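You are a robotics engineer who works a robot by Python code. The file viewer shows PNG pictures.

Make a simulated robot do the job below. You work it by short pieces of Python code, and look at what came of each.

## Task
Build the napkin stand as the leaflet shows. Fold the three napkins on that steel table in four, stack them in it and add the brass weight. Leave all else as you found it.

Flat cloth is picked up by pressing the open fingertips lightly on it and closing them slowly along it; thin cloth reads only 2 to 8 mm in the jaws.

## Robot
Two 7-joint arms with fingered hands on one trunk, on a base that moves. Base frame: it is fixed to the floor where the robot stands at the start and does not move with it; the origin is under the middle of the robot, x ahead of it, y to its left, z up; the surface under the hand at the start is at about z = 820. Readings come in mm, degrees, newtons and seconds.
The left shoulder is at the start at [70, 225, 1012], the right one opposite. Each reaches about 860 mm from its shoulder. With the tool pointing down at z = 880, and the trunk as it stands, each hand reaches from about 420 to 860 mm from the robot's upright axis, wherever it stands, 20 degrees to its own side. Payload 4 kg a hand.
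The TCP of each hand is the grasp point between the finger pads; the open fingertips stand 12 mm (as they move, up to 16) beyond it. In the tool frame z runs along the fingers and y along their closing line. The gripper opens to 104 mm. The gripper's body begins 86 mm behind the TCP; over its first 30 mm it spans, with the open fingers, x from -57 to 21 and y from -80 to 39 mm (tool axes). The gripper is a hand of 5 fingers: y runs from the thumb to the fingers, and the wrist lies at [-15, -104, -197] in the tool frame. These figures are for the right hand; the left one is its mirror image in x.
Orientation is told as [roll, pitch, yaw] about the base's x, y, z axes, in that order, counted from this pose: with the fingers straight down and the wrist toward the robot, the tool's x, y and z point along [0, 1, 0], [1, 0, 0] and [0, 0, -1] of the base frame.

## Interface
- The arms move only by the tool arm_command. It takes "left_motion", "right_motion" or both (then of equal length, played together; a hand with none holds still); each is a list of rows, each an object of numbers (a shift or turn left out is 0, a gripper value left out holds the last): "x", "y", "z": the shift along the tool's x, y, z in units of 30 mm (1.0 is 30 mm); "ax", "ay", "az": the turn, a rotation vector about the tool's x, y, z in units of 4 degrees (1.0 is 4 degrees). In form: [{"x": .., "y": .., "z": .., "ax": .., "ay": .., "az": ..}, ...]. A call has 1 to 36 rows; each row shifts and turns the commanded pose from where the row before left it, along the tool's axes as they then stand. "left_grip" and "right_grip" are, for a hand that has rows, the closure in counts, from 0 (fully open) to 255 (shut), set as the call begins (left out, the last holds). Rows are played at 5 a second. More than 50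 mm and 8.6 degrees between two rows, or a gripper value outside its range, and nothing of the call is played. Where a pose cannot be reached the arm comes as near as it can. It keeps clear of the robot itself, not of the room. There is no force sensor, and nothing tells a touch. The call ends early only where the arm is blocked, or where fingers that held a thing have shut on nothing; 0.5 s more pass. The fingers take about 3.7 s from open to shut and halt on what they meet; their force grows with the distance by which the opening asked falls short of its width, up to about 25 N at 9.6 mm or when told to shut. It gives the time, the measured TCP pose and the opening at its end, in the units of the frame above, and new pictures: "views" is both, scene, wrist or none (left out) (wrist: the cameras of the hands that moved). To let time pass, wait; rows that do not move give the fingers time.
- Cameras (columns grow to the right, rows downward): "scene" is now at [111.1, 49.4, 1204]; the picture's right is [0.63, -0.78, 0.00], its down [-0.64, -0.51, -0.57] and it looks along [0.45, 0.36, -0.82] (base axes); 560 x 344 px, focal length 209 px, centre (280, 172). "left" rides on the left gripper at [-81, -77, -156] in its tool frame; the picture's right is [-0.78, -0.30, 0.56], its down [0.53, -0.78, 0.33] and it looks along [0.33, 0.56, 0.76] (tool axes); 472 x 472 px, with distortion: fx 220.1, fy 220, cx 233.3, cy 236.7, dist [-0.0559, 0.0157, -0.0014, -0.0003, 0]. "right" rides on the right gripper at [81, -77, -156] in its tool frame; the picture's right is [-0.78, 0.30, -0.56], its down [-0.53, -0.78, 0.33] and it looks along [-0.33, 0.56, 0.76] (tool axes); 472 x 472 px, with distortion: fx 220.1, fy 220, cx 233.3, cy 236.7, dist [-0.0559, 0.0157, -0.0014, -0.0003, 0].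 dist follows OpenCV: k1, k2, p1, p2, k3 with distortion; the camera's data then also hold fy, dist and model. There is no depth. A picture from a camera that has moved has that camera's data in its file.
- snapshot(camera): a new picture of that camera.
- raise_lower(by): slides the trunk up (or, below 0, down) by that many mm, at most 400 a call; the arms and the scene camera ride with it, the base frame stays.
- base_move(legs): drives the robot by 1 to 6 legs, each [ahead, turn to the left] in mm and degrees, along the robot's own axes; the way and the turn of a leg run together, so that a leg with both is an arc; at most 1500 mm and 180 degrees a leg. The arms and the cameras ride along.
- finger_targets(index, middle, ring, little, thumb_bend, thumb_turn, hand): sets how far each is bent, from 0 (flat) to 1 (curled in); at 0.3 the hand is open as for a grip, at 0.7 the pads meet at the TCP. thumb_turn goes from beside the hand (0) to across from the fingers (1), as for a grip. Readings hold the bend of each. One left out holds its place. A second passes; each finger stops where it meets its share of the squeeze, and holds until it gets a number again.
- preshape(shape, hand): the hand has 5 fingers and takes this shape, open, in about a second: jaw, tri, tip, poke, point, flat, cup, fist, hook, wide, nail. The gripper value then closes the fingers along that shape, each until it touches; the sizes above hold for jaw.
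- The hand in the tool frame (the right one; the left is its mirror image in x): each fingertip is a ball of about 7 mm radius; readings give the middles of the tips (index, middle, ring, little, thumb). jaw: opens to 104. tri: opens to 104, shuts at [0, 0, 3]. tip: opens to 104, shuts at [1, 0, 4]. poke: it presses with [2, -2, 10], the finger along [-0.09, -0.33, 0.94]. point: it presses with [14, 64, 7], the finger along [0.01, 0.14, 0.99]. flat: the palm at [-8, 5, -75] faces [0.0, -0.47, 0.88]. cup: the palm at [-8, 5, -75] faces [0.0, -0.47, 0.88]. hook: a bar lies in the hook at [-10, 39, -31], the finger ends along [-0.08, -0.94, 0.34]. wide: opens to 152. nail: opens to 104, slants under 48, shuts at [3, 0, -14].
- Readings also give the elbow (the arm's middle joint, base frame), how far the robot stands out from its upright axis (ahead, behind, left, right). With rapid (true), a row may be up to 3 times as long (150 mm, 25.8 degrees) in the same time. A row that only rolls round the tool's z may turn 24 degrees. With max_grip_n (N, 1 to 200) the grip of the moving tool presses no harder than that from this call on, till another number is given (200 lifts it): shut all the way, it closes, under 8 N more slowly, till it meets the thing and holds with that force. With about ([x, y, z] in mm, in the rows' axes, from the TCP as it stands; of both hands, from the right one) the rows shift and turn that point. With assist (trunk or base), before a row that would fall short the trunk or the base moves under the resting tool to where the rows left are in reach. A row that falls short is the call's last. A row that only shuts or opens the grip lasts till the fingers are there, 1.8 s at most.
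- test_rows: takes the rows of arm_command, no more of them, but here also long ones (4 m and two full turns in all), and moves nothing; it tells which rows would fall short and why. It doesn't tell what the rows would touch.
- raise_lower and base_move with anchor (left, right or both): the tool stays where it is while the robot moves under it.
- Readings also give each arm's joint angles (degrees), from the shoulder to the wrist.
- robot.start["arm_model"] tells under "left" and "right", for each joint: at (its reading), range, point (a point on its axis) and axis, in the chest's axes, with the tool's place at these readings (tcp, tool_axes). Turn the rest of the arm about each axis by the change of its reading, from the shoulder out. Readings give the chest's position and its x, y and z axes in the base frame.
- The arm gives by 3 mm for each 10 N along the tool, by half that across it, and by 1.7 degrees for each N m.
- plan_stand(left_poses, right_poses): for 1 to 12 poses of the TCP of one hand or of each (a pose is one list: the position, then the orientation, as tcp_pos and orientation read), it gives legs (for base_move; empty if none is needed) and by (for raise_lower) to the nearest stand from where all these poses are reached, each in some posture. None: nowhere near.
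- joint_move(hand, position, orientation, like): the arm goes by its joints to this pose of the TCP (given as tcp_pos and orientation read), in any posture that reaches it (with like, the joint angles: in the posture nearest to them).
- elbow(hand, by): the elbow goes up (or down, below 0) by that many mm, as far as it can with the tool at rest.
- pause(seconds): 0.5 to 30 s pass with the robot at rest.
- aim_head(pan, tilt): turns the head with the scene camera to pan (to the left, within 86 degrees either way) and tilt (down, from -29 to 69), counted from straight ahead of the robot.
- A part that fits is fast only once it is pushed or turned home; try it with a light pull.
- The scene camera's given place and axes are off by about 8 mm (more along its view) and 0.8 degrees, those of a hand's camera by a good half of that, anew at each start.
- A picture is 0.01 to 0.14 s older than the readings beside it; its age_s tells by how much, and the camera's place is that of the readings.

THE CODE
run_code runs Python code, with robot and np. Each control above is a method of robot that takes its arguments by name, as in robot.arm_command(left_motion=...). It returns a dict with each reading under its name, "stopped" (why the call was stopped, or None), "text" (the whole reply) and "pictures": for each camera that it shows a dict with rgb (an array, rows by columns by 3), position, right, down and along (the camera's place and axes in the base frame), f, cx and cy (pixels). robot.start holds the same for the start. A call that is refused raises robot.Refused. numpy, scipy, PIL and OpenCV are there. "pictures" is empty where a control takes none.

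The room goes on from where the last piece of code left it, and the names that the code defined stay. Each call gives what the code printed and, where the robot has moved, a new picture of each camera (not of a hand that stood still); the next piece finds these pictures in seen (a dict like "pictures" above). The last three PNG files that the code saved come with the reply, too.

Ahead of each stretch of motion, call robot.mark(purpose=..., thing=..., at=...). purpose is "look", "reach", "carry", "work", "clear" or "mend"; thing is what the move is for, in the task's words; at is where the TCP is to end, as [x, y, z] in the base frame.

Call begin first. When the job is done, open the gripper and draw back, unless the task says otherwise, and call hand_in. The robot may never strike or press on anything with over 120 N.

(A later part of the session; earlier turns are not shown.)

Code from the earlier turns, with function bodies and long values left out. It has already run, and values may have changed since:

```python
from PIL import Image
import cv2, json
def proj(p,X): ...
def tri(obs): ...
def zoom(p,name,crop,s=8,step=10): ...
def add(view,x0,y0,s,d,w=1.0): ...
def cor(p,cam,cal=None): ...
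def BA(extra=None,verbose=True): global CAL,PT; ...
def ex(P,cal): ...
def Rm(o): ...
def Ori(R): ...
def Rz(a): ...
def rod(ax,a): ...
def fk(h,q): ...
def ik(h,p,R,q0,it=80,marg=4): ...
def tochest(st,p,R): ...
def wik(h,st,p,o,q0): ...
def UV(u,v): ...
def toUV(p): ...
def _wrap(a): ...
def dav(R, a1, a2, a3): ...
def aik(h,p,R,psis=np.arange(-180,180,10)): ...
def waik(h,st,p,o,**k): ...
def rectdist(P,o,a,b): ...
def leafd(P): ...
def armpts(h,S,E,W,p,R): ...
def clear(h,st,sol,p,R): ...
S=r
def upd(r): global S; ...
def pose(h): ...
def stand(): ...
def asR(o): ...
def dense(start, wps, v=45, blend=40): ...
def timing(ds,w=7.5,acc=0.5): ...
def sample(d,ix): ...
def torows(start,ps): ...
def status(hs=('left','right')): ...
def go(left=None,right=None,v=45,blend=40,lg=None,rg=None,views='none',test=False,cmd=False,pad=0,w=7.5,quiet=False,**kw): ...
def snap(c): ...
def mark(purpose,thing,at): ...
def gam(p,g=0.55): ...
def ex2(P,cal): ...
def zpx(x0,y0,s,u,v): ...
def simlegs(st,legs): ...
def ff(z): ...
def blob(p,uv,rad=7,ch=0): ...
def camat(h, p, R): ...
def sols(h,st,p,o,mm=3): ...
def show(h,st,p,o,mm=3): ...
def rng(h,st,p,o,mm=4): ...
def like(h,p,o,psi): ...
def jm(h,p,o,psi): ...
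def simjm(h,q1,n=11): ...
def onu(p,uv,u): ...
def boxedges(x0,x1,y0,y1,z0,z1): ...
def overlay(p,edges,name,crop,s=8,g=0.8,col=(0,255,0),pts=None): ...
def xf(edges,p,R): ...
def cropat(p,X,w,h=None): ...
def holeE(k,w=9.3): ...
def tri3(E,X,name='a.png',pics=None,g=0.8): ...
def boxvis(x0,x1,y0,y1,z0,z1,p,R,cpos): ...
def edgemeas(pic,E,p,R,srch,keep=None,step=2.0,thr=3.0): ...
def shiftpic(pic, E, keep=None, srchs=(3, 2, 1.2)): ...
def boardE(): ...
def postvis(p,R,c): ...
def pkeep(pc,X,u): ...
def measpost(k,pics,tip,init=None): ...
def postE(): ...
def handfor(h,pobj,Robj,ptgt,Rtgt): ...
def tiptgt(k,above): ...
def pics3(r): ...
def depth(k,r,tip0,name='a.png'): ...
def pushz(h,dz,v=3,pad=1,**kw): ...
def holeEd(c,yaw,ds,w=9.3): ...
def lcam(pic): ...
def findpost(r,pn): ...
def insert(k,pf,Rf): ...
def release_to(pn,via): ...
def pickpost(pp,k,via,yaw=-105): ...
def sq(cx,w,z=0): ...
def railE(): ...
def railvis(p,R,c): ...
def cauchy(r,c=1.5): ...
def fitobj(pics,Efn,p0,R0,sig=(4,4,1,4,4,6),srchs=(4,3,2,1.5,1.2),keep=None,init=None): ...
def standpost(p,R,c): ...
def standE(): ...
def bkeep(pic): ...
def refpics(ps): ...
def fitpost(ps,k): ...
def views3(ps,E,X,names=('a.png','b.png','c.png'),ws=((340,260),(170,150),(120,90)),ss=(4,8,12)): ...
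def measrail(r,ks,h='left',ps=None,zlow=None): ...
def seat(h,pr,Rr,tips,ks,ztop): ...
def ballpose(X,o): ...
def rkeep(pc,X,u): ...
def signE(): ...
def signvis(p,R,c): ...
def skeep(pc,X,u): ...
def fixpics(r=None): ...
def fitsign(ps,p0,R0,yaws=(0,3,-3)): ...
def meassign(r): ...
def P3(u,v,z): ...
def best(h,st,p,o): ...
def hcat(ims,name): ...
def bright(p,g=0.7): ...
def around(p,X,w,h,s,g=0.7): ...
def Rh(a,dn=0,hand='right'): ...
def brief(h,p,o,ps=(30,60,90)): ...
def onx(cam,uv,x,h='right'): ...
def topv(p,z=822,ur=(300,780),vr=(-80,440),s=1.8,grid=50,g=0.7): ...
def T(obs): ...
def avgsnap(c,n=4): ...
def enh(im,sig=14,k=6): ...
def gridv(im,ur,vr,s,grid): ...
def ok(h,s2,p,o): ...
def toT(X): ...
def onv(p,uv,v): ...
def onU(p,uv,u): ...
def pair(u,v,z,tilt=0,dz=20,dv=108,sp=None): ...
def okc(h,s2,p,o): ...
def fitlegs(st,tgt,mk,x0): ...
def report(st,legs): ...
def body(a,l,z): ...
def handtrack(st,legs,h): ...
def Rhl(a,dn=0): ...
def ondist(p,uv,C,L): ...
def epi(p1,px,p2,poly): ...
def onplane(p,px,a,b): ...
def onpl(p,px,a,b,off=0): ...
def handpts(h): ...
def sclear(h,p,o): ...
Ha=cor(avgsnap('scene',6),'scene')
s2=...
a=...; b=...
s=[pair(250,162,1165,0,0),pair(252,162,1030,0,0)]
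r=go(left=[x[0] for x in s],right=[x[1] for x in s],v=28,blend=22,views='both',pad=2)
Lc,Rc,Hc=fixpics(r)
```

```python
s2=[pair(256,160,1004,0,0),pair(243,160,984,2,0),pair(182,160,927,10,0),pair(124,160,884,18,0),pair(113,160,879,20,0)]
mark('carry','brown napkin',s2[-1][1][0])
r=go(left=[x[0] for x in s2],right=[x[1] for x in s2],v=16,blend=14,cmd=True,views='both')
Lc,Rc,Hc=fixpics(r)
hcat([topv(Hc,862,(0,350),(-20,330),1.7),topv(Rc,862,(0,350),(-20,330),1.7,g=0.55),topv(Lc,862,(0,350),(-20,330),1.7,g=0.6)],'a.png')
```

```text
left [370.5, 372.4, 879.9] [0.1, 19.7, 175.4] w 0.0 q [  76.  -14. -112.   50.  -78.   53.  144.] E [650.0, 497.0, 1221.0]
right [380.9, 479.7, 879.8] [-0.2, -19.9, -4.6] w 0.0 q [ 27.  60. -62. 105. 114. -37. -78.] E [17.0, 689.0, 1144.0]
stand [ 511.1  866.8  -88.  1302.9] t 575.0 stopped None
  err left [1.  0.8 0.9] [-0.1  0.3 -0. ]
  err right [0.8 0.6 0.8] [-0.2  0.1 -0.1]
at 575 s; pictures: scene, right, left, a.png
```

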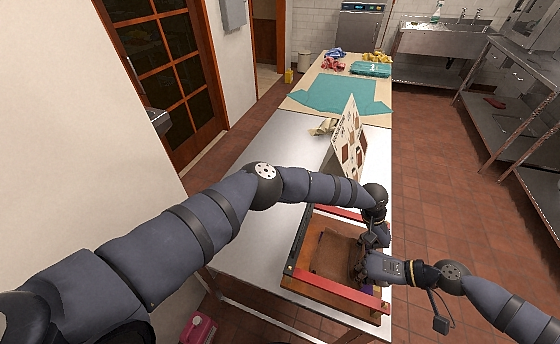

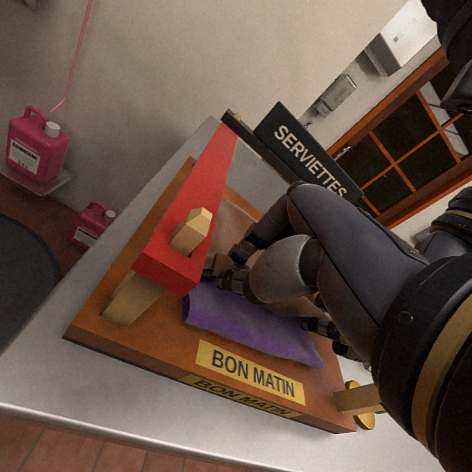

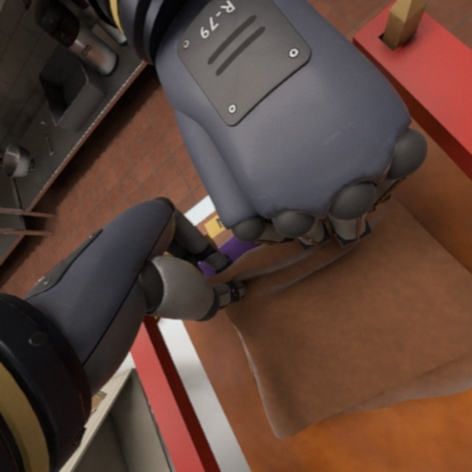

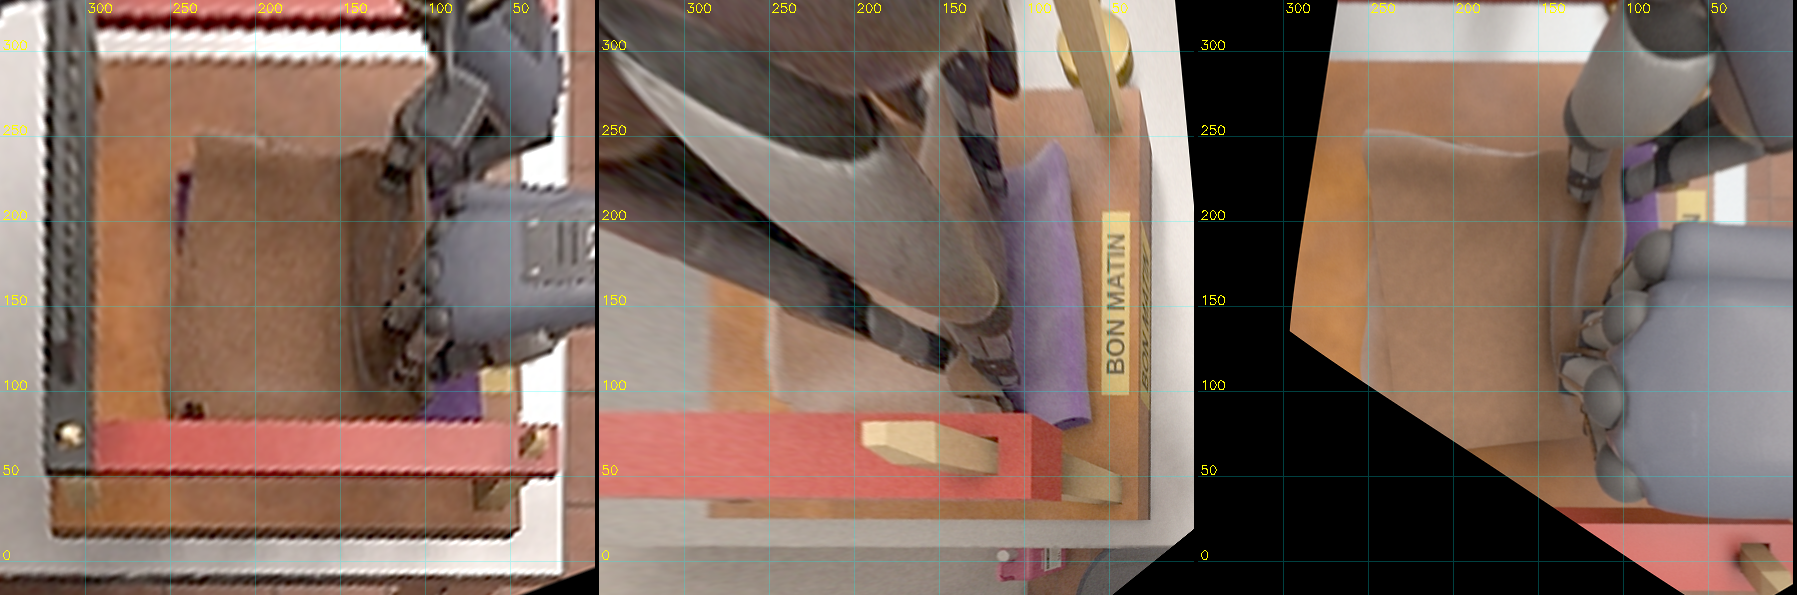

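```python
s3=[pair(112.4,160,879.3,20,0,sp=0.22),pair(98,160,883,20,0,sp=7),pair(64,160,886,20,0,sp=9),pair(60,160,930,16,0,sp=20),pair(70,160,1040,5,0,sp=35)]
mark('clear','brown napkin',s3[-1][1][0])
r=go(left=[x[0] for x in s3],right=[x[1] for x in s3],v=16,blend=8,cmd=True,lg=213,rg=213,views='both')
if r:
    Lc,Rc,Hc=fixpics(r)
    hcat([topv(Hc,862,(0,350),(-20,330),1.7),topv(Rc,862,(0,350),(-20,330),1.7,g=0.55),topv(Lc,862,(0,350),(-20,330),1.7,g=0.6)],'a.png')
```

```text
rows 16 TEST: left hand would fall short: row 9, 10 (row 9: the arm would meet the robot's body; short by 6.0 mm and 0.0 degrees; another posture of the arm reaches the last pose; with assist the robot looks for a place from which the rows are in reach)
left fingertips at the last pose, as now bent (base frame): [[325.0, 378.0, 1037.0], [325.0, 368.0, 1100.0], [325.0, 351.0, 1107.0], [326.0, 339.0, 1112.0], [339.0, 374.0, 1038.0]]
right fingertips at the last pose, as now bent (base frame): [[342.0, 485.0, 1038.0], [331.0, 474.0, 1100.0], [328.0, 459.0, 1106.0], [324.0, 447.0, 1111.0], [327.0, 483.0, 1036.0
at 575 s; pictures: scene
```

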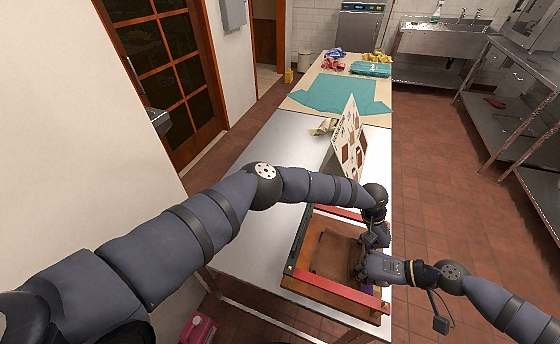

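```python
L_=[(P3(112.4,214,879.3),[0,20,-184.6],0.22),(P3(98,214,883),[0,17,-184.6],7),(P3(66,214,887),[0,11,-184.6],9),(P3(64,214,930),[0,9,-184.6],20),(P3(80,214,1040),[0,3,-184.6],35)]
R_=[x[1] for x in s3[:-1]]+[(P3(72,106,1040),[0,-5,-4.6],35)]
print([round(sclear('left',a[0],a[1])) for a in L_])
mark('clear','brown napkin',R_[-1][0])
r=go(left=L_,right=R_,v=16,blend=8,cmd=True,lg=213,rg=213,views='both')
if r:
    Lc,Rc,Hc=fixpics(r)
    hcat([topv(Hc,862,(0,350),(-20,330),1.7),topv(Rc,862,(0,350),(-20,330),1.7,g=0.55),topv(Lc,862,(0,350),(-20,330),1.7,g=0.6)],'a.png')
```

```text
[1, 1, 2, 32, 100]
left [337.4, 374.6, 1040.6] [0.2, 2.9, 175.5] w 16.5 q [ 81.  -3. -88.  69. -84.  59. 151.] E [714.0, 479.0, 1250.0]
right [338.8, 482.1, 1041.4] [-0.1, -4.9, -4.8] w 20.0 q [ 46.  72. -55. 126. 101. -57. -40.] E [-15.0, 683.0, 1227.0]
stand [ 510.9  866.5  -88.  1301.7] t 579.9 stopped None
  err left [0.8 0.3 0.6] [-0.2  0.1  0.1]
  err right [ 1.5 -0.5  1.4] [-0.1  0.1 -0.2]
at 580 s; pictures: scene, right, left, a.png
```

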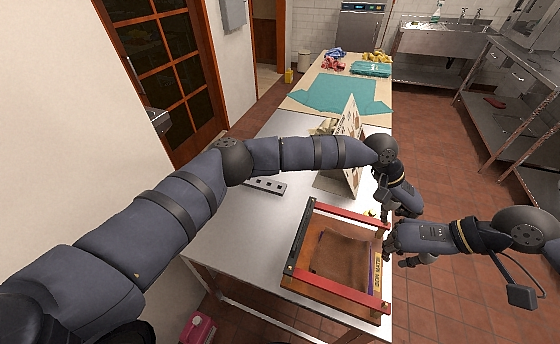

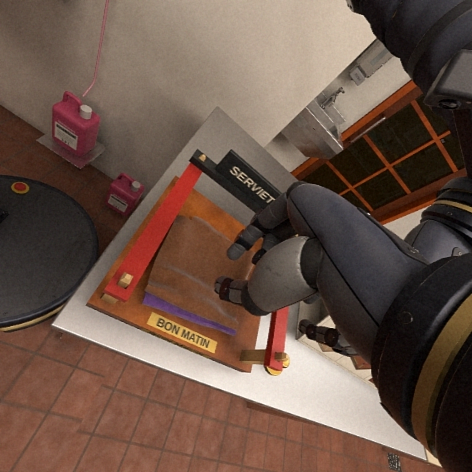

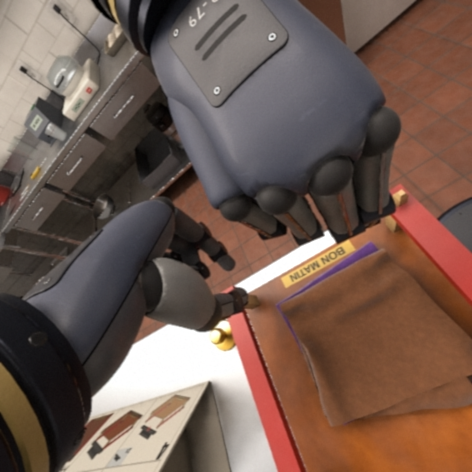

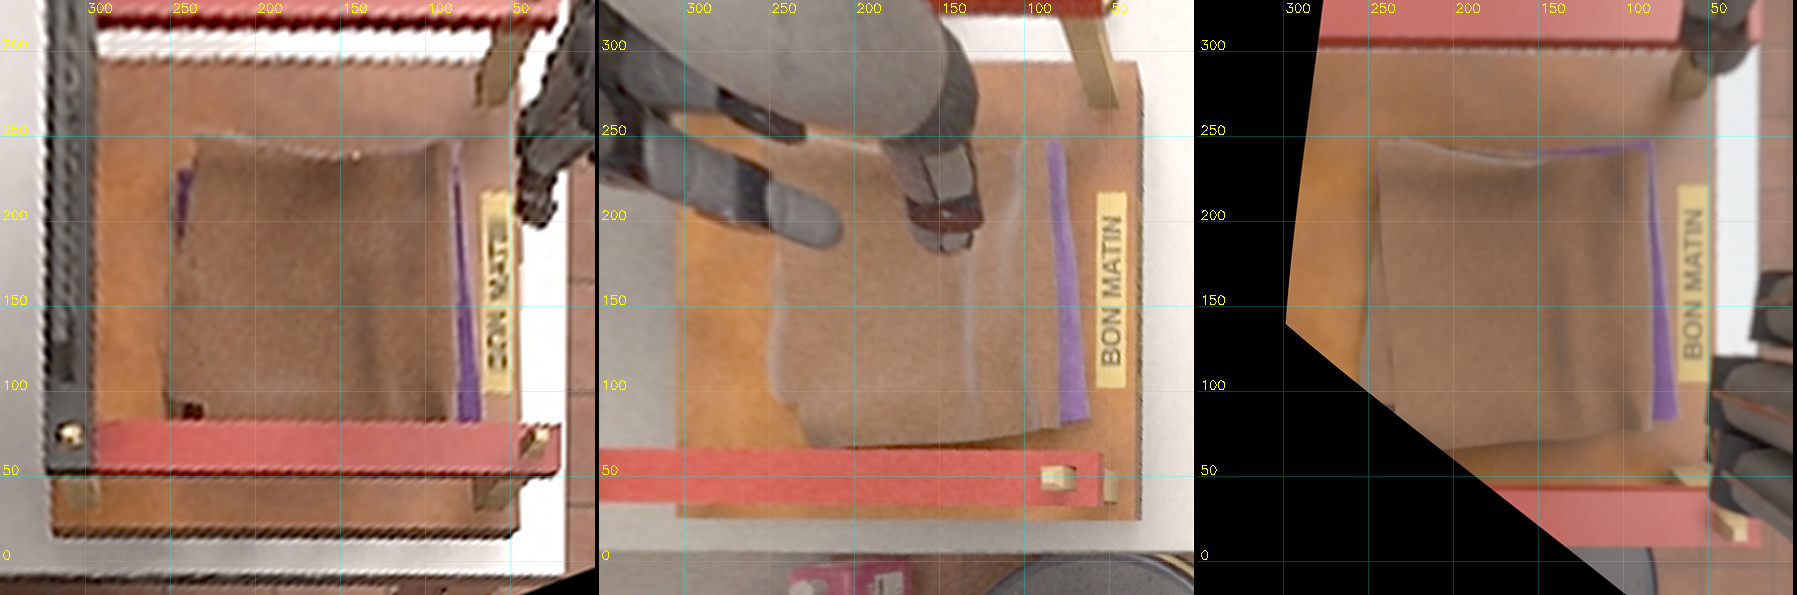

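```python
print(stand(), toUV(np.array(stand()[:2])))
```

```text
[510.9, 866.5, np.float64(-87.97135984995174), 1301.7] [ 214.28 -290.62]
at 580 s; pictures: none, as the robot has not moved
```

```python
st=stand()
pl=body(490,215,1135); pr=body(490,-190,1135)
mark('reach','cream napkin',P3(437,930,900))
r=go(left=[(P3(200,205,1140),[0,-5,-160]),(pl,[0,-20,-95])],right=[(P3(76,130,1120),[0,-10,-30]),(pr,[0,-20,-75])],v=45,blend=40,cmd=True)
mk=lambda x:[[0,-131],[850,124.4],[x[0],0],[x[1],x[2]]]
legs=fitlegs(stand(),np.array([-283,1136,29.5]),mk,np.array([1030,260,124.])); report(stand(),legs)
s2=[*P3(-283,1136,0)[:2],29.5,1220]
for yw in (-40,-20,-4.6,15,35,60): print(yw,okc('right',s2,P3(432,930,833),[0,0,yw]),okc('right',s2[:3]+[1300],P3(432,930,833),[0,0,yw]))
```

```text
left [744.3, 385.2, 1135.2] [0.0, -19.8, -95.0] w 16.5 q [ 128.   64. -136.  140.   30.  -56.   92.] E [1035.0, 684.0, 1385.0]
right [339.8, 369.9, 1136.4] [0.2, -19.9, -75.2] w 20.0 q [ 52.  64. -51. 139.  35. -71.  58.] E [5.0, 644.0, 1213.0]
stand [ 510.8  866.5  -88.  1301.3] t 585.0 stopped None
  err left [1.2 0.8 0.2] [ 0.2 -0.  -0. ]
  err right [ 1.4 -0.2  1.4] [ 0.1 -0.2 -0.1]
[[0.0, -131.0], [850.0, 124.4], [1042.3, 0.0], [159.4, 124.1]] legs clr 333 top clr 283 u range -398.0 214.0 v -359.0
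[([214.0, -291.0], -88), ([214.0, -291.0], -219), ([-398.0, 33.0], -95), ([-398.0, 1075.0], -95), ([-283.0, 1136.0], 30)]
-40 623:0..140/34 651:-
-20 593:-20..140/47 623:-20..140/47
-4.6 576:-20..140/64 607:-20..140/64
15 565:-20..130/68 597:-20..140/68
35 568:-20..130/68 600:-20..140/68
60 591:-20..140/100 621:-20..130/100
at 585 s; pictures: scene, right, left
```

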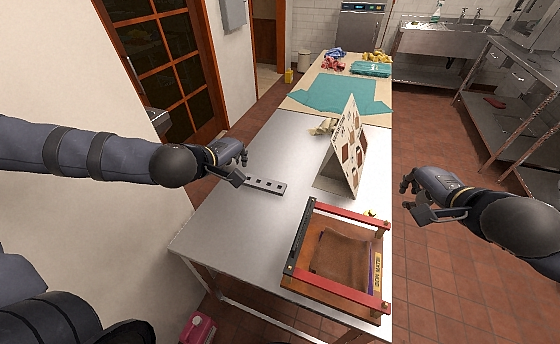

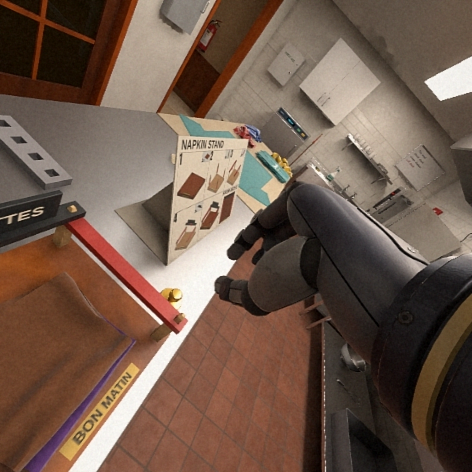

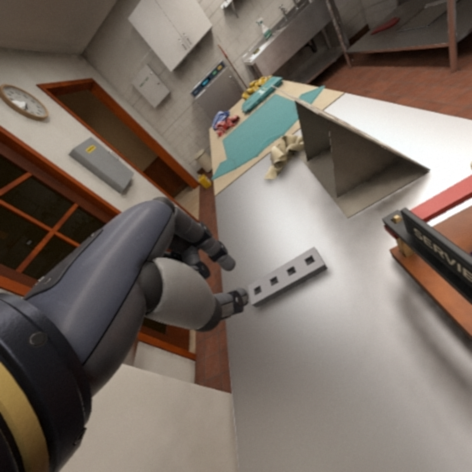

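```python
r=upd(robot.elbow(hand='left',by=-380)); r=upd(robot.elbow(hand='right',by=-210)); status()
print(r['stands out'] if 'stands out' in r else [k for k in r])
mk=lambda x:[[0,-129],[880,122.4],[x[0],0],[x[1],x[2]]]
legs=fitlegs(stand(),np.array([-283,1136,29.5]),mk,np.array([1030,260,124.])); report(stand(),legs)
tr=simlegs(stand(),legs); q=toUV(tr[:,:2]); print(np.linalg.norm(q-[50,16],axis=1).min())
for h in ('left','right'):
    t_=handtrack(stand(),legs,h); print(h,t_[::10].round().tolist())
```

```text
left [744.8, 384.6, 1135.1] [0.0, -19.9, -95.1] w 16.5 q [ 26.  47. -19. 140.  30. -86.  40.] E [981.0, 695.0, 1105.0]
right [340.2, 370.2, 1136.0] [-0.2, -19.9, -75.0] w 20.0 q [  21.   10.   -1.  139.   18. -102.    3.] E [240.0, 651.0, 1005.0]
stand [ 511.1  866.6  -88.  1301.4] t 590.3 stopped None
[520.0, 270.0, 540.0, 340.0]
[[0.0, -129.0], [880.0, 122.4], [1007.2, 0.0], [186.7, 124.1]] legs clr 333 top clr 283 u range -418.0 214.0 v -355.0
[([214.0, -291.0], -88), ([214.0, -291.0], -217), ([-418.0, 57.0], -95), ([-418.0, 1065.0], -95), ([-283.0, 1136.0], 30)]
348.05078977101107
left [[486.0, 171.0], [198.0, 245.0], [-85.0, 153.0], [-276.0, -75.0], [-315.0, -370.0], [-490.0, -153.0], [-530.0, 122.0], [-424.0, 380.0], [-201.0, 547.0], [-201.0, 799.0], [-201.0, 1051.0], [-201.0, 1303.0], [-201.0, 1554.0], [33.0, 1417.0], [163.0, 1179.0], [151.0, 908.0], [1.0, 682.0]]
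right [[84.0, 218.0], [-167.0, 70.0], [-301.0, -190.0], [-275.0, -480.0], [-99.0, -712.0], [-477.0, -558.0], [-725.0, -232.0], [-772.0, 174.0], [-606.0, 548.0], [-606.0, 799.0], [-606.0, 1051.0], [-606.0, 1303.0], [-606.0, 1555.0], [-314.0, 1626.0], [-27.0, 1537.0], [173.0, 1312.0], [228.0, 1017.0]]
at 590 s; pictures: scene
```

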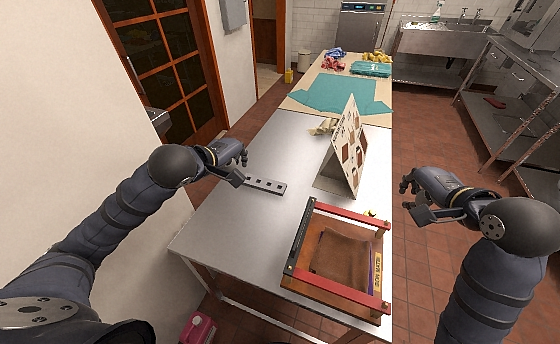

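```python
r=upd(robot.elbow(hand='left',by=-130)); status(('left',)); print(r['stands out'])
if r['stands out'][2]<470:
    r=upd(robot.base_move(legs=legs)); status(); print(toUV(np.array(stand()[:2])), r['text'][:300])
```

```text
left [744.3, 384.6, 1135.1] [0.0, -19.9, -95.1] w 16.5 q [  20.   13.    1.  140.   17. -101.    6.] E [815.0, 679.0, 1006.0]
stand [ 510.3  866.4  -88.  1301.9] t 591.7 stopped None
[520.0, 270.0, 360.0, 340.0]
left [323.7, 367.6, 1147.5] [0.3, -20.2, -141.3] w 16.5 q [  22.   13.    0.  139.   17. -103.    7.] E [579.0, 508.0, 1012.0]
right [35.5, 650.1, 1138.2] [-0.2, -20.1, -121.2] w 20.0 q [  21.   10.   -1.  139.   18. -101.    3.] E [167.0, 914.0, 1006.0]
stand [ 511.9  871.5 -134.1 1302.3] t 601.5 stopped stopped in leg 1: the robot was blocked; the commanded pose is now the measured one
[ 214.88 -295.69] clock: 601.5
left_tcp_pos: [323.7, 367.6, 1147.5]
left_orientation: [0.3, -20.2, -141.3]
left_gripper_width: 16.5
left_shape: tip
left_bend: [0.62, 0.93, 0.95, 0.96, 0.64, 1.0]
left_fingertips: [[-0.1, 16.6, 3.7], [7.9, -3.4, -47.1], [24.3, -6.9, -54.5], [36.8, -9.8, -62.2], [0.4, -16.0, 2.5]]
left_
at 602 s; pictures: scene, right, left
```

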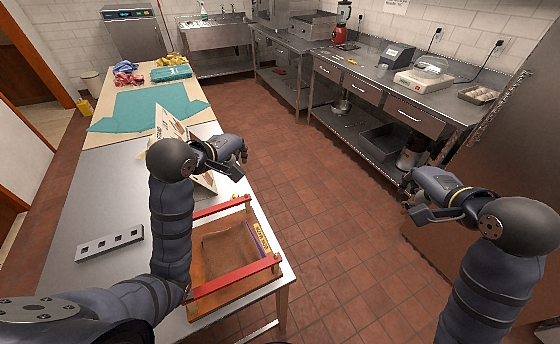

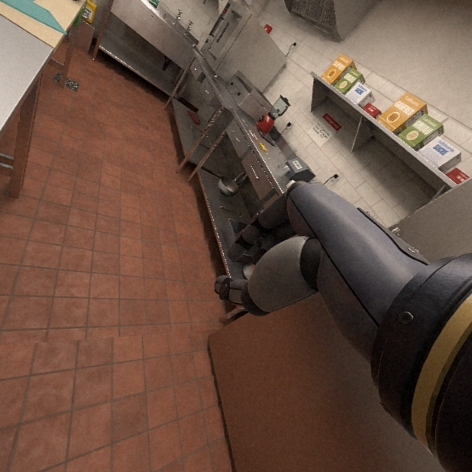

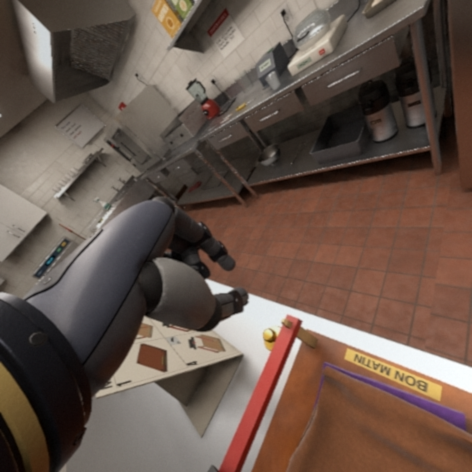

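```python
print(np.round(toT(np.array(S['left_elbow']))))
print(S['text'][-900:])
Lc,Rc,Hc=fixpics()
hcat([zoom(bright(Hc,0.7),None,(120,170,320,330),5,20),topv(Hc,847,(0,450),(-40,420),1.7)],'a.png')
hcat([zoom(bright(Lc,0.7),None,(180,290,472,472),3,20),topv(Lc,847,(0,450),(-40,420),1.5)],'b.png')
```

```text
[ 311.   61. 1012.]
6.8, -9.8, -62.2], [0.4, -16.0, 2.5]]
left_joint angles: [22.3, 12.8, 0.4, 139.3, 17.0, -102.7, 7.1]
left_elbow: [579.0, 508.0, 1012.0]
right_tcp_pos: [35.5, 650.1, 1138.2]
right_orientation: [-0.2, -20.1, -121.2]
right_gripper_width: 20.0
right_shape: tip
right_bend: [0.63, 0.93, 0.95, 0.96, 0.63, 1.0]
right_fingertips: [[-0.2, 16.2, 3.8], [-7.6, -4.9, -47.0], [-25.0, -6.0, -56.8], [-36.8, -8.6, -61.8], [0.1, -16.1, 2.6]]
right_joint angles: [21.1, 9.6, -1.0, 138.9, 18.3, -101.4, 3.1]
right_elbow: [167.0, 914.0, 1006.0]
trunk travel left (down, up): [-797.0, 143.0]
robot x, y, heading: [512.7, 866.4, -134.1]
stands out: [520.0, 270.0, 350.0, 340.0]
chest position: [511.9, 871.5, 1302.3]
chest axes: [[-0.6963, -0.7177, 0.0032], [0.7178, -0.6963, 0.0024], [0.0005, 0.0039, 1.0]]
head pan, tilt: [14.0, 44.9]
stopped in leg 1: the robot was blocked; the commanded pose is now the measured one
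at 602 s; pictures: a.png, b.png
```

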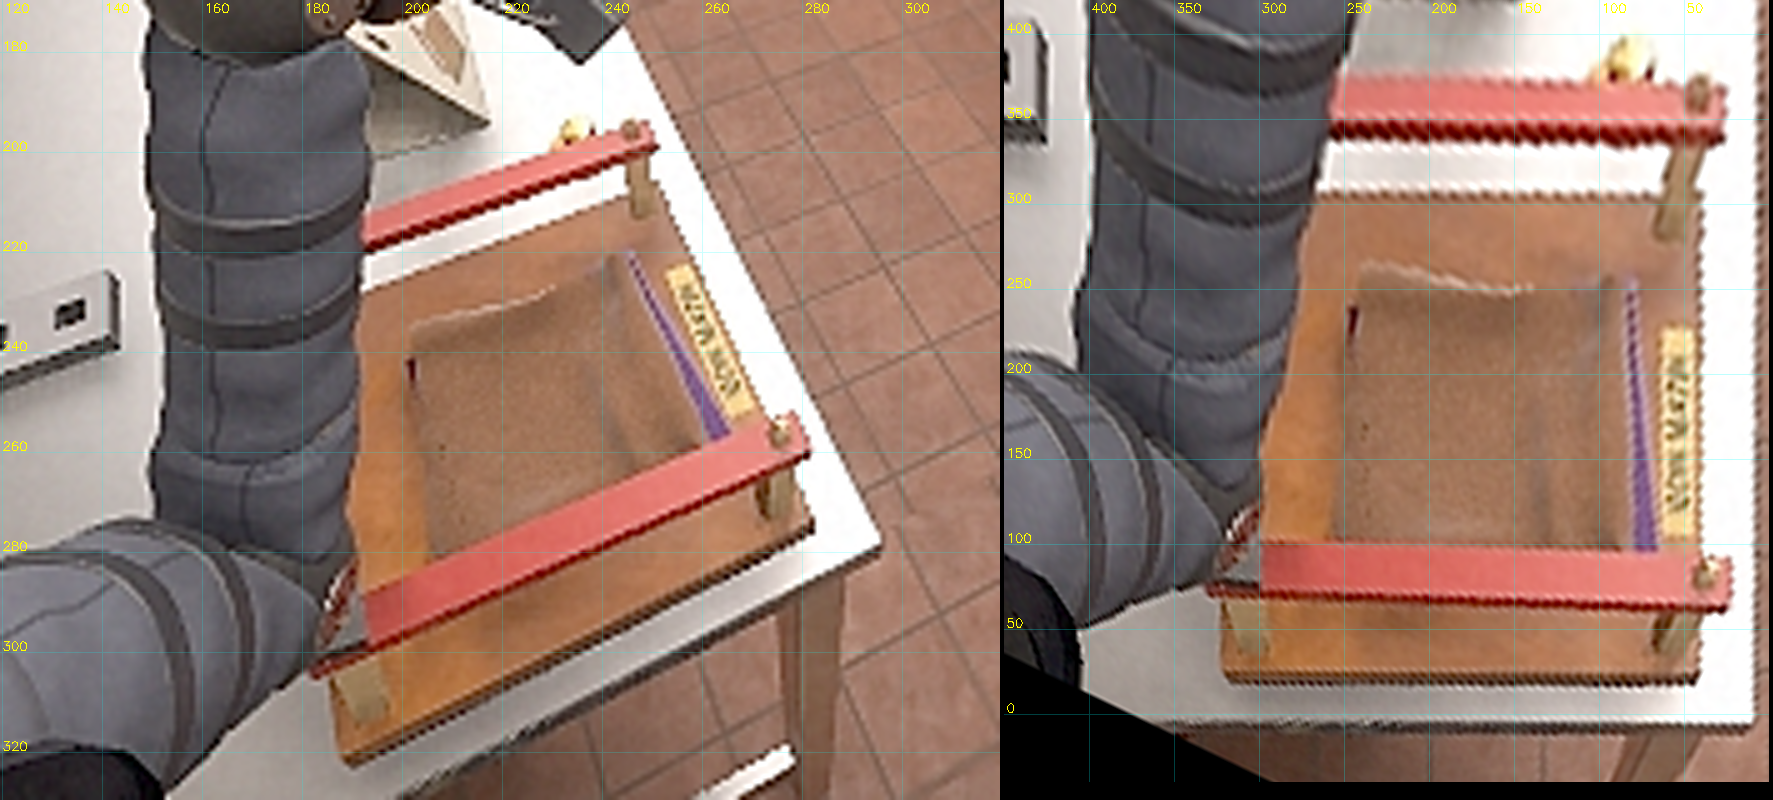

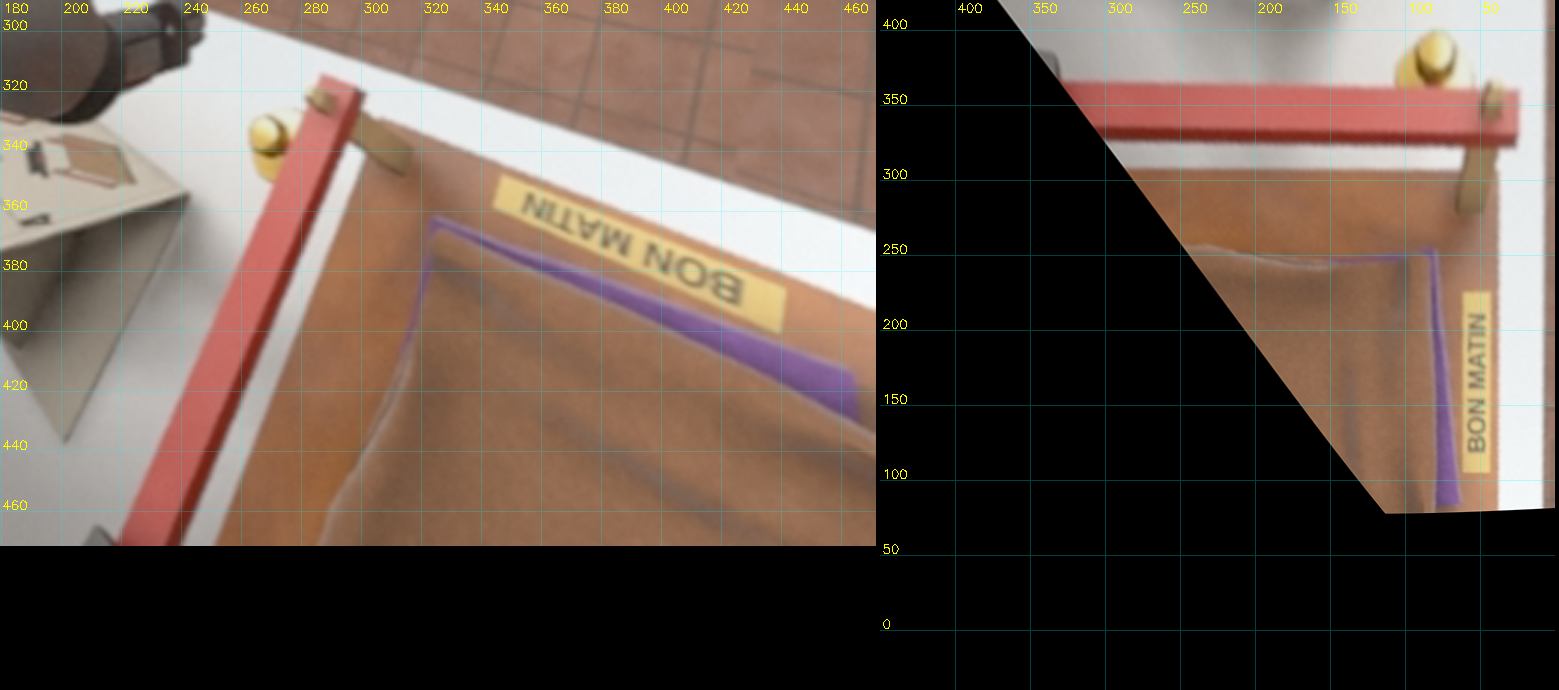

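```python
mark('mend','napkin stand',pose('left')[0]+[0,0,115])
r=upd(robot.raise_lower(by=115)); status()
Lc,Rc,Hc=fixpics()
hcat([zoom(bright(Hc,0.7),None,(120,170,320,344),5,20),zoom(bright(Lc,0.7),None,(130,270,472,472),2.5,20)],'a.png')
```

```text
left [321.6, 369.4, 1159.7] [0.7, -22.0, -141.7] w 16.5 q [  23.   13.    1.  140.   17. -102.    7.] E [578.0, 505.0, 1016.0]
right [34.8, 654.2, 1137.1] [0.0, -20.3, -121.2] w 20.0 q [  20.   10.   -1.  139.   18. -101.    3.] E [170.0, 917.0, 1006.0]
stand [ 511.2  876.  -134.1 1304.1] t 602.5 stopped the arm was blocked; the commanded pose is now the measured one
at 603 s; pictures: scene, right, left, a.png
```

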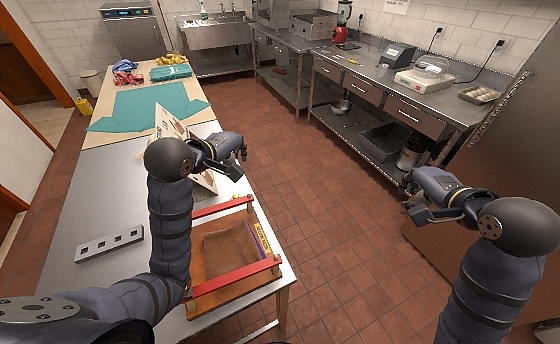

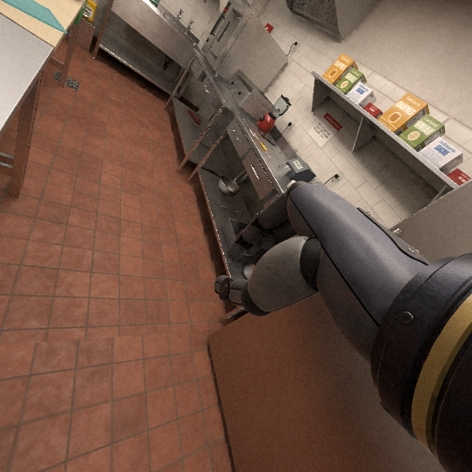

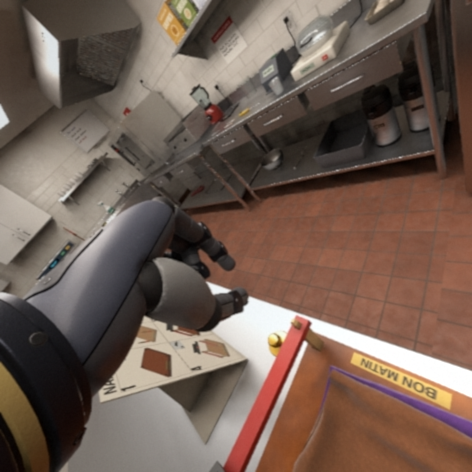

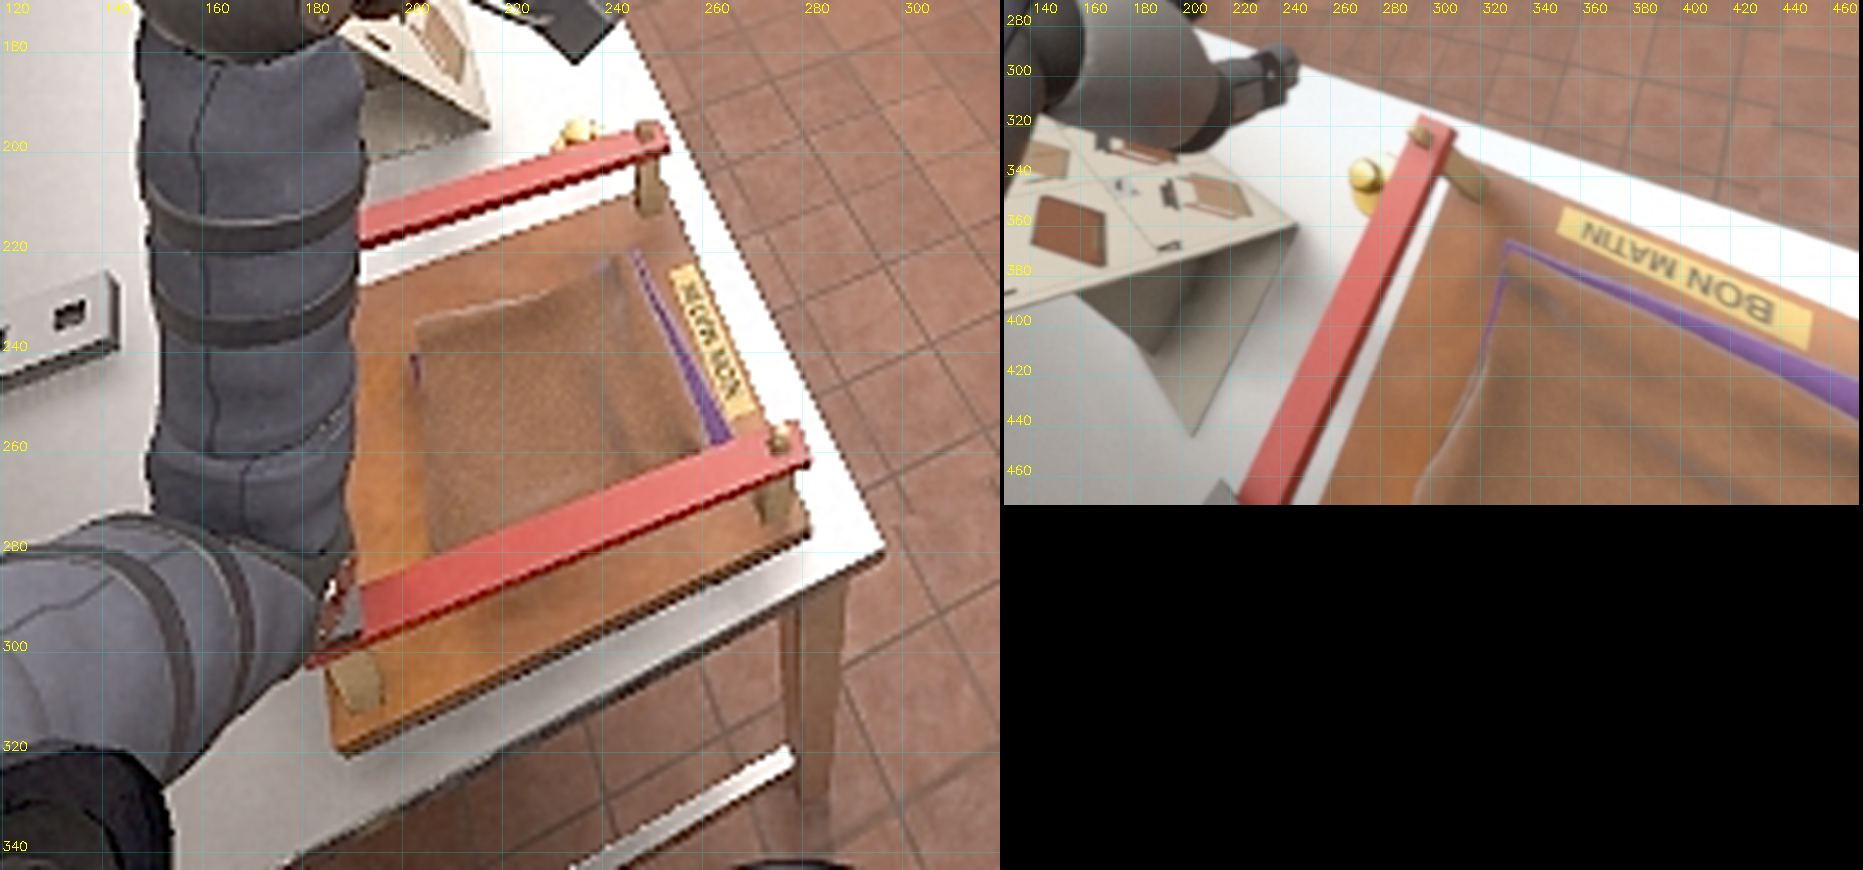

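```python
print(S['text'][-520:])
Ha=cor(avgsnap('scene',6),'scene'); Ha['cx']-=0.07; Ha['cy']-=0.6
crop=(120,170,260,330); s_=6
im=zoom(bright(Ha,0.55),None,crop,s_,20).copy()
def dr(P,c,closed=False):
    uv=(proj(Ha,np.array(P,float))-crop[:2]+0.5)*s_
    cv2.polylines(im,[uv.round().astype(np.int32)],closed,c,1)
    for x in uv: cv2.circle(im,tuple(x.round().astype(int).tolist()),3,c,-1)
dr([P3(301,70,936),P3(301,70,987),P3(301,257,987),P3(301,257,936)],(255,255,0),True)
dr([P3(301,41,847),P3(301,41,946)],(0,255,0))
dr([P3(288,25,936),P3(314,25,936),P3(314,302,936),P3(288,302,936)],(0,255,255),True)
E=np.array(S['left_elbow']); p_,R_=pose('left'); W=p_+R_@np.array([15,-104,-197.])
dr([E,W],(255,0,255))
print(toT(E).round(),toT(W).round())
Image.fromarray(im).save('a.png')
```

```text
, -6.0, -56.8], [-36.8, -8.6, -61.8], [0.1, -16.1, 2.6]]
right_joint angles: [20.4, 9.7, -1.0, 138.8, 18.2, -100.7, 2.9]
right_elbow: [170.0, 917.0, 1006.0]
trunk travel left (down, up): [-800.0, 140.0]
robot x, y, heading: [512.7, 866.4, -134.1]
stands out: [520.0, 270.0, 350.0, 340.0]
chest position: [511.2, 876.0, 1304.1]
chest axes: [[-0.6963, -0.7177, 0.0053], [0.7177, -0.6963, 0.0054], [-0.0002, 0.0076, 1.0]]
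head pan, tilt: [14.0, 44.9]
stopped: the arm was blocked; the commanded pose is now the measured one
[ 310.   64. 1016.] [ 199.  113. 1304.]
at 603 s; pictures: a.png
```

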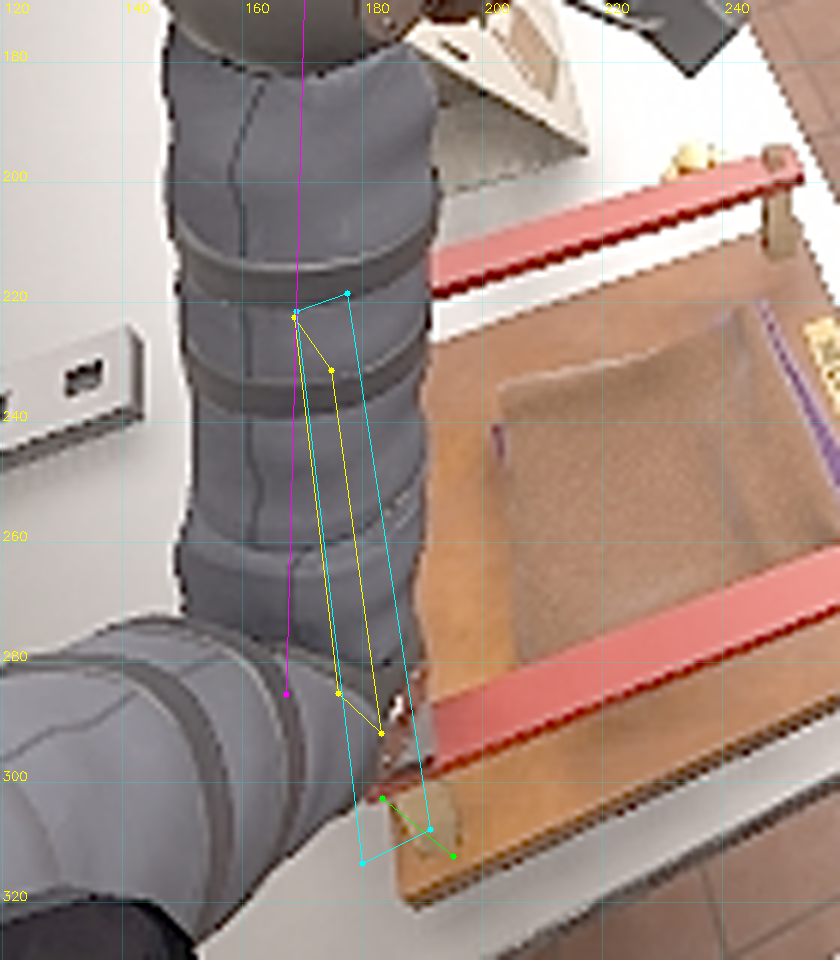

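```python
Ha=cor(avgsnap('scene',8),'scene'); Ha['cx']-=0.07; Ha['cy']-=0.6
crop=(160,185,300,330); s_=7
im=zoom(bright(Ha,0.6),None,crop,s_,20).copy()
for u_ in (56,301):
    for v_ in (41,286): dr([P3(u_,v_,847),P3(u_,v_,946)],(0,255,0))
for v_ in (28,273): dr([P3(40,v_,924),P3(318,v_,924),P3(318,v_+26,924),P3(40,v_+26,924)],(255,255,0),True)
dr([P3(37,22,846.4),P3(319,22,846.4),P3(319,304,846.4),P3(37,304,846.4)],(0,255,255),True)
dr([P3(0,400,819),P3(0,0,819),P3(400,0,819)],(0,0,255))
hcat([im,zoom(bright(Ha,0.5),None,(165,270,215,325),14,10)],'a.png')
print(Ha['position'],toT(Ha['position']))
```

```text
[ 437.95  764.24 1523.06] [ 149.77 -182.84 1523.06]
at 603 s; pictures: a.png
```

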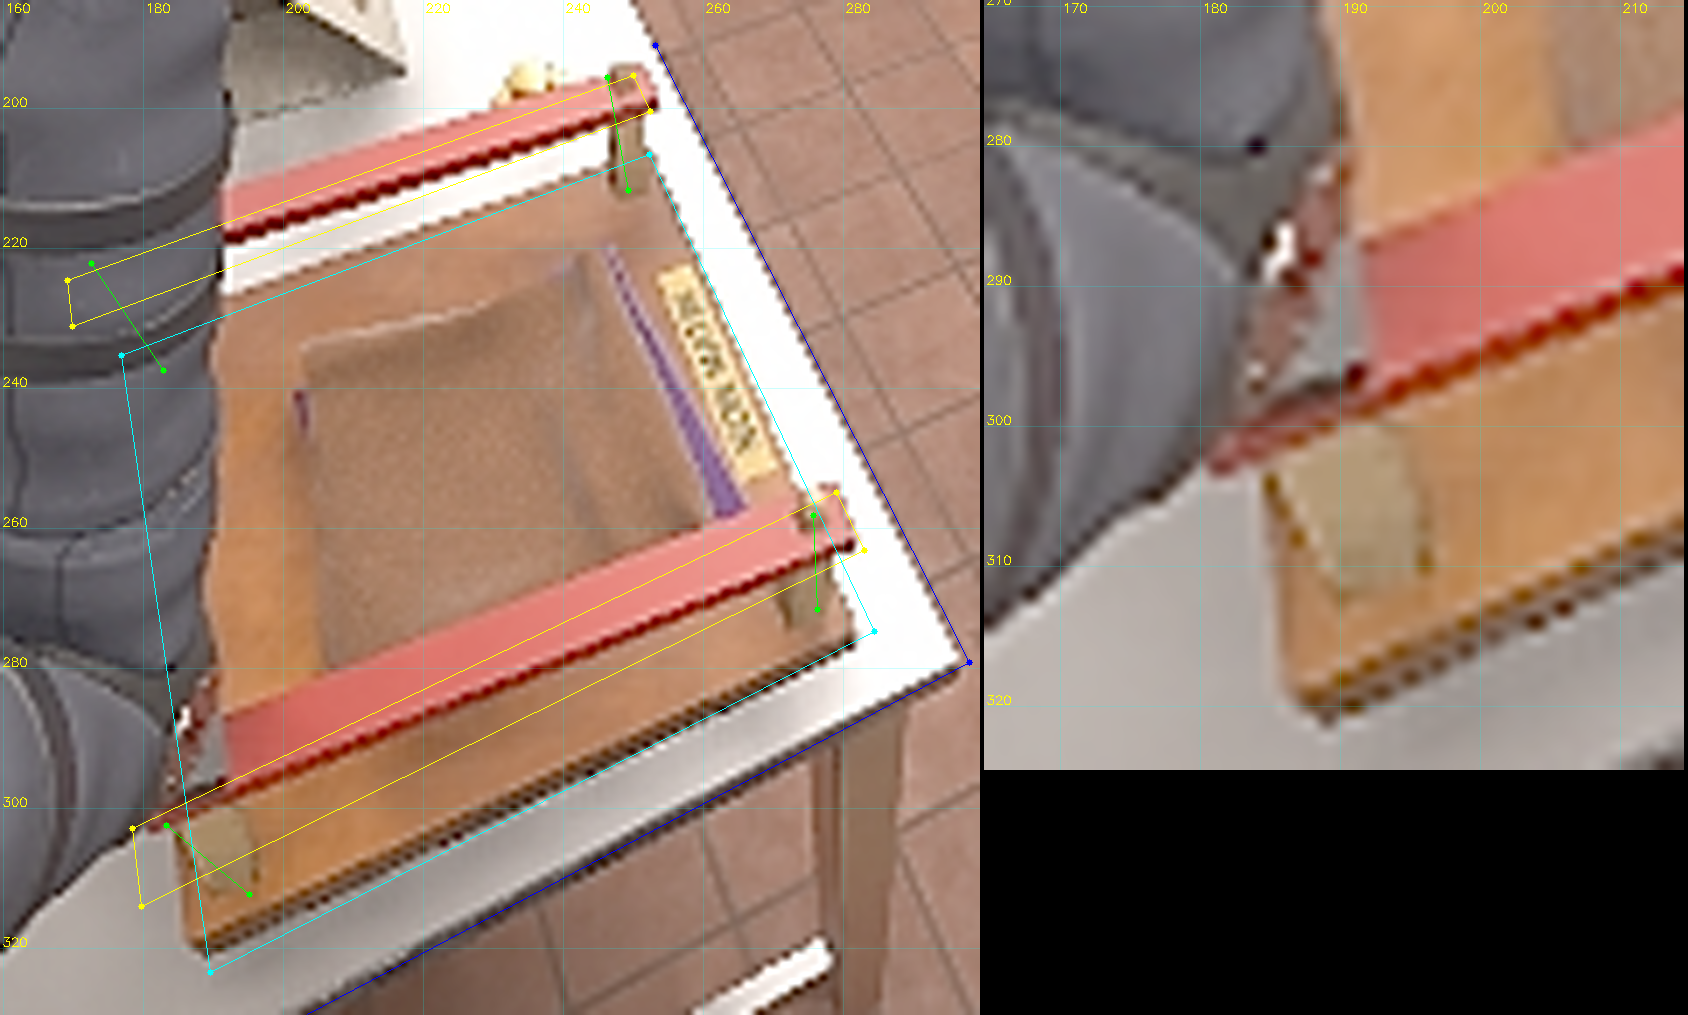

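```python
r_=robot.snapshot(camera='scene')
print(r_['text'][:1500]); print(list(r_.keys())); print(Hc['position'],Ha['position'],r_['pictures']['scene']['position'])
```

```text
taken
['stopped', 'text', 'taken', 'pictures']
[ 437.95  764.24 1523.06] [ 437.95  764.24 1523.06] [ 432.6  755.9 1510.8]
at 603 s; pictures: none, as the robot has not moved
```

```python
mark('mend','napkin stand',pose('left')[0]+[90,30,0])
r=upd(robot.base_move(legs=[[-55,9]])); status(); print(np.round(toT(np.array(S['left_elbow']))), S['robot x, y, heading'], S['chest axes'])
Ha=cor(avgsnap('scene',4),'scene'); Ha['cx']-=0.07; Ha['cy']-=0.6
hcat([around(Ha,P3(200,162,880),170,150,6,0.6),topv(Ha,847,(0,450),(-40,420),1.7)],'a.png')
```

```text
left [436.5, 380.4, 1155.3] [0.6, -21.5, -132.8] w 16.5 q [  23.   13.    0.  140.   17. -102.    7.] E [668.0, 562.0, 1016.0]
right [109.1, 617.7, 1136.6] [-0.2, -19.9, -112.3] w 20.0 q [  21.   10.   -1.  139.   18. -101.    3.] E [200.0, 905.0, 1007.0]
stand [ 545.6  908.6 -125.3 1304.4] t 604.7 stopped None
[ 395.    0. 1016.] [548.8, 909.2, -125.3] [[-0.5776, -0.8163, -0.0011], [0.8163, -0.5776, 0.0006], [-0.0011, -0.0006, 1.0]]
at 605 s; pictures: scene, right, left, a.png
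```

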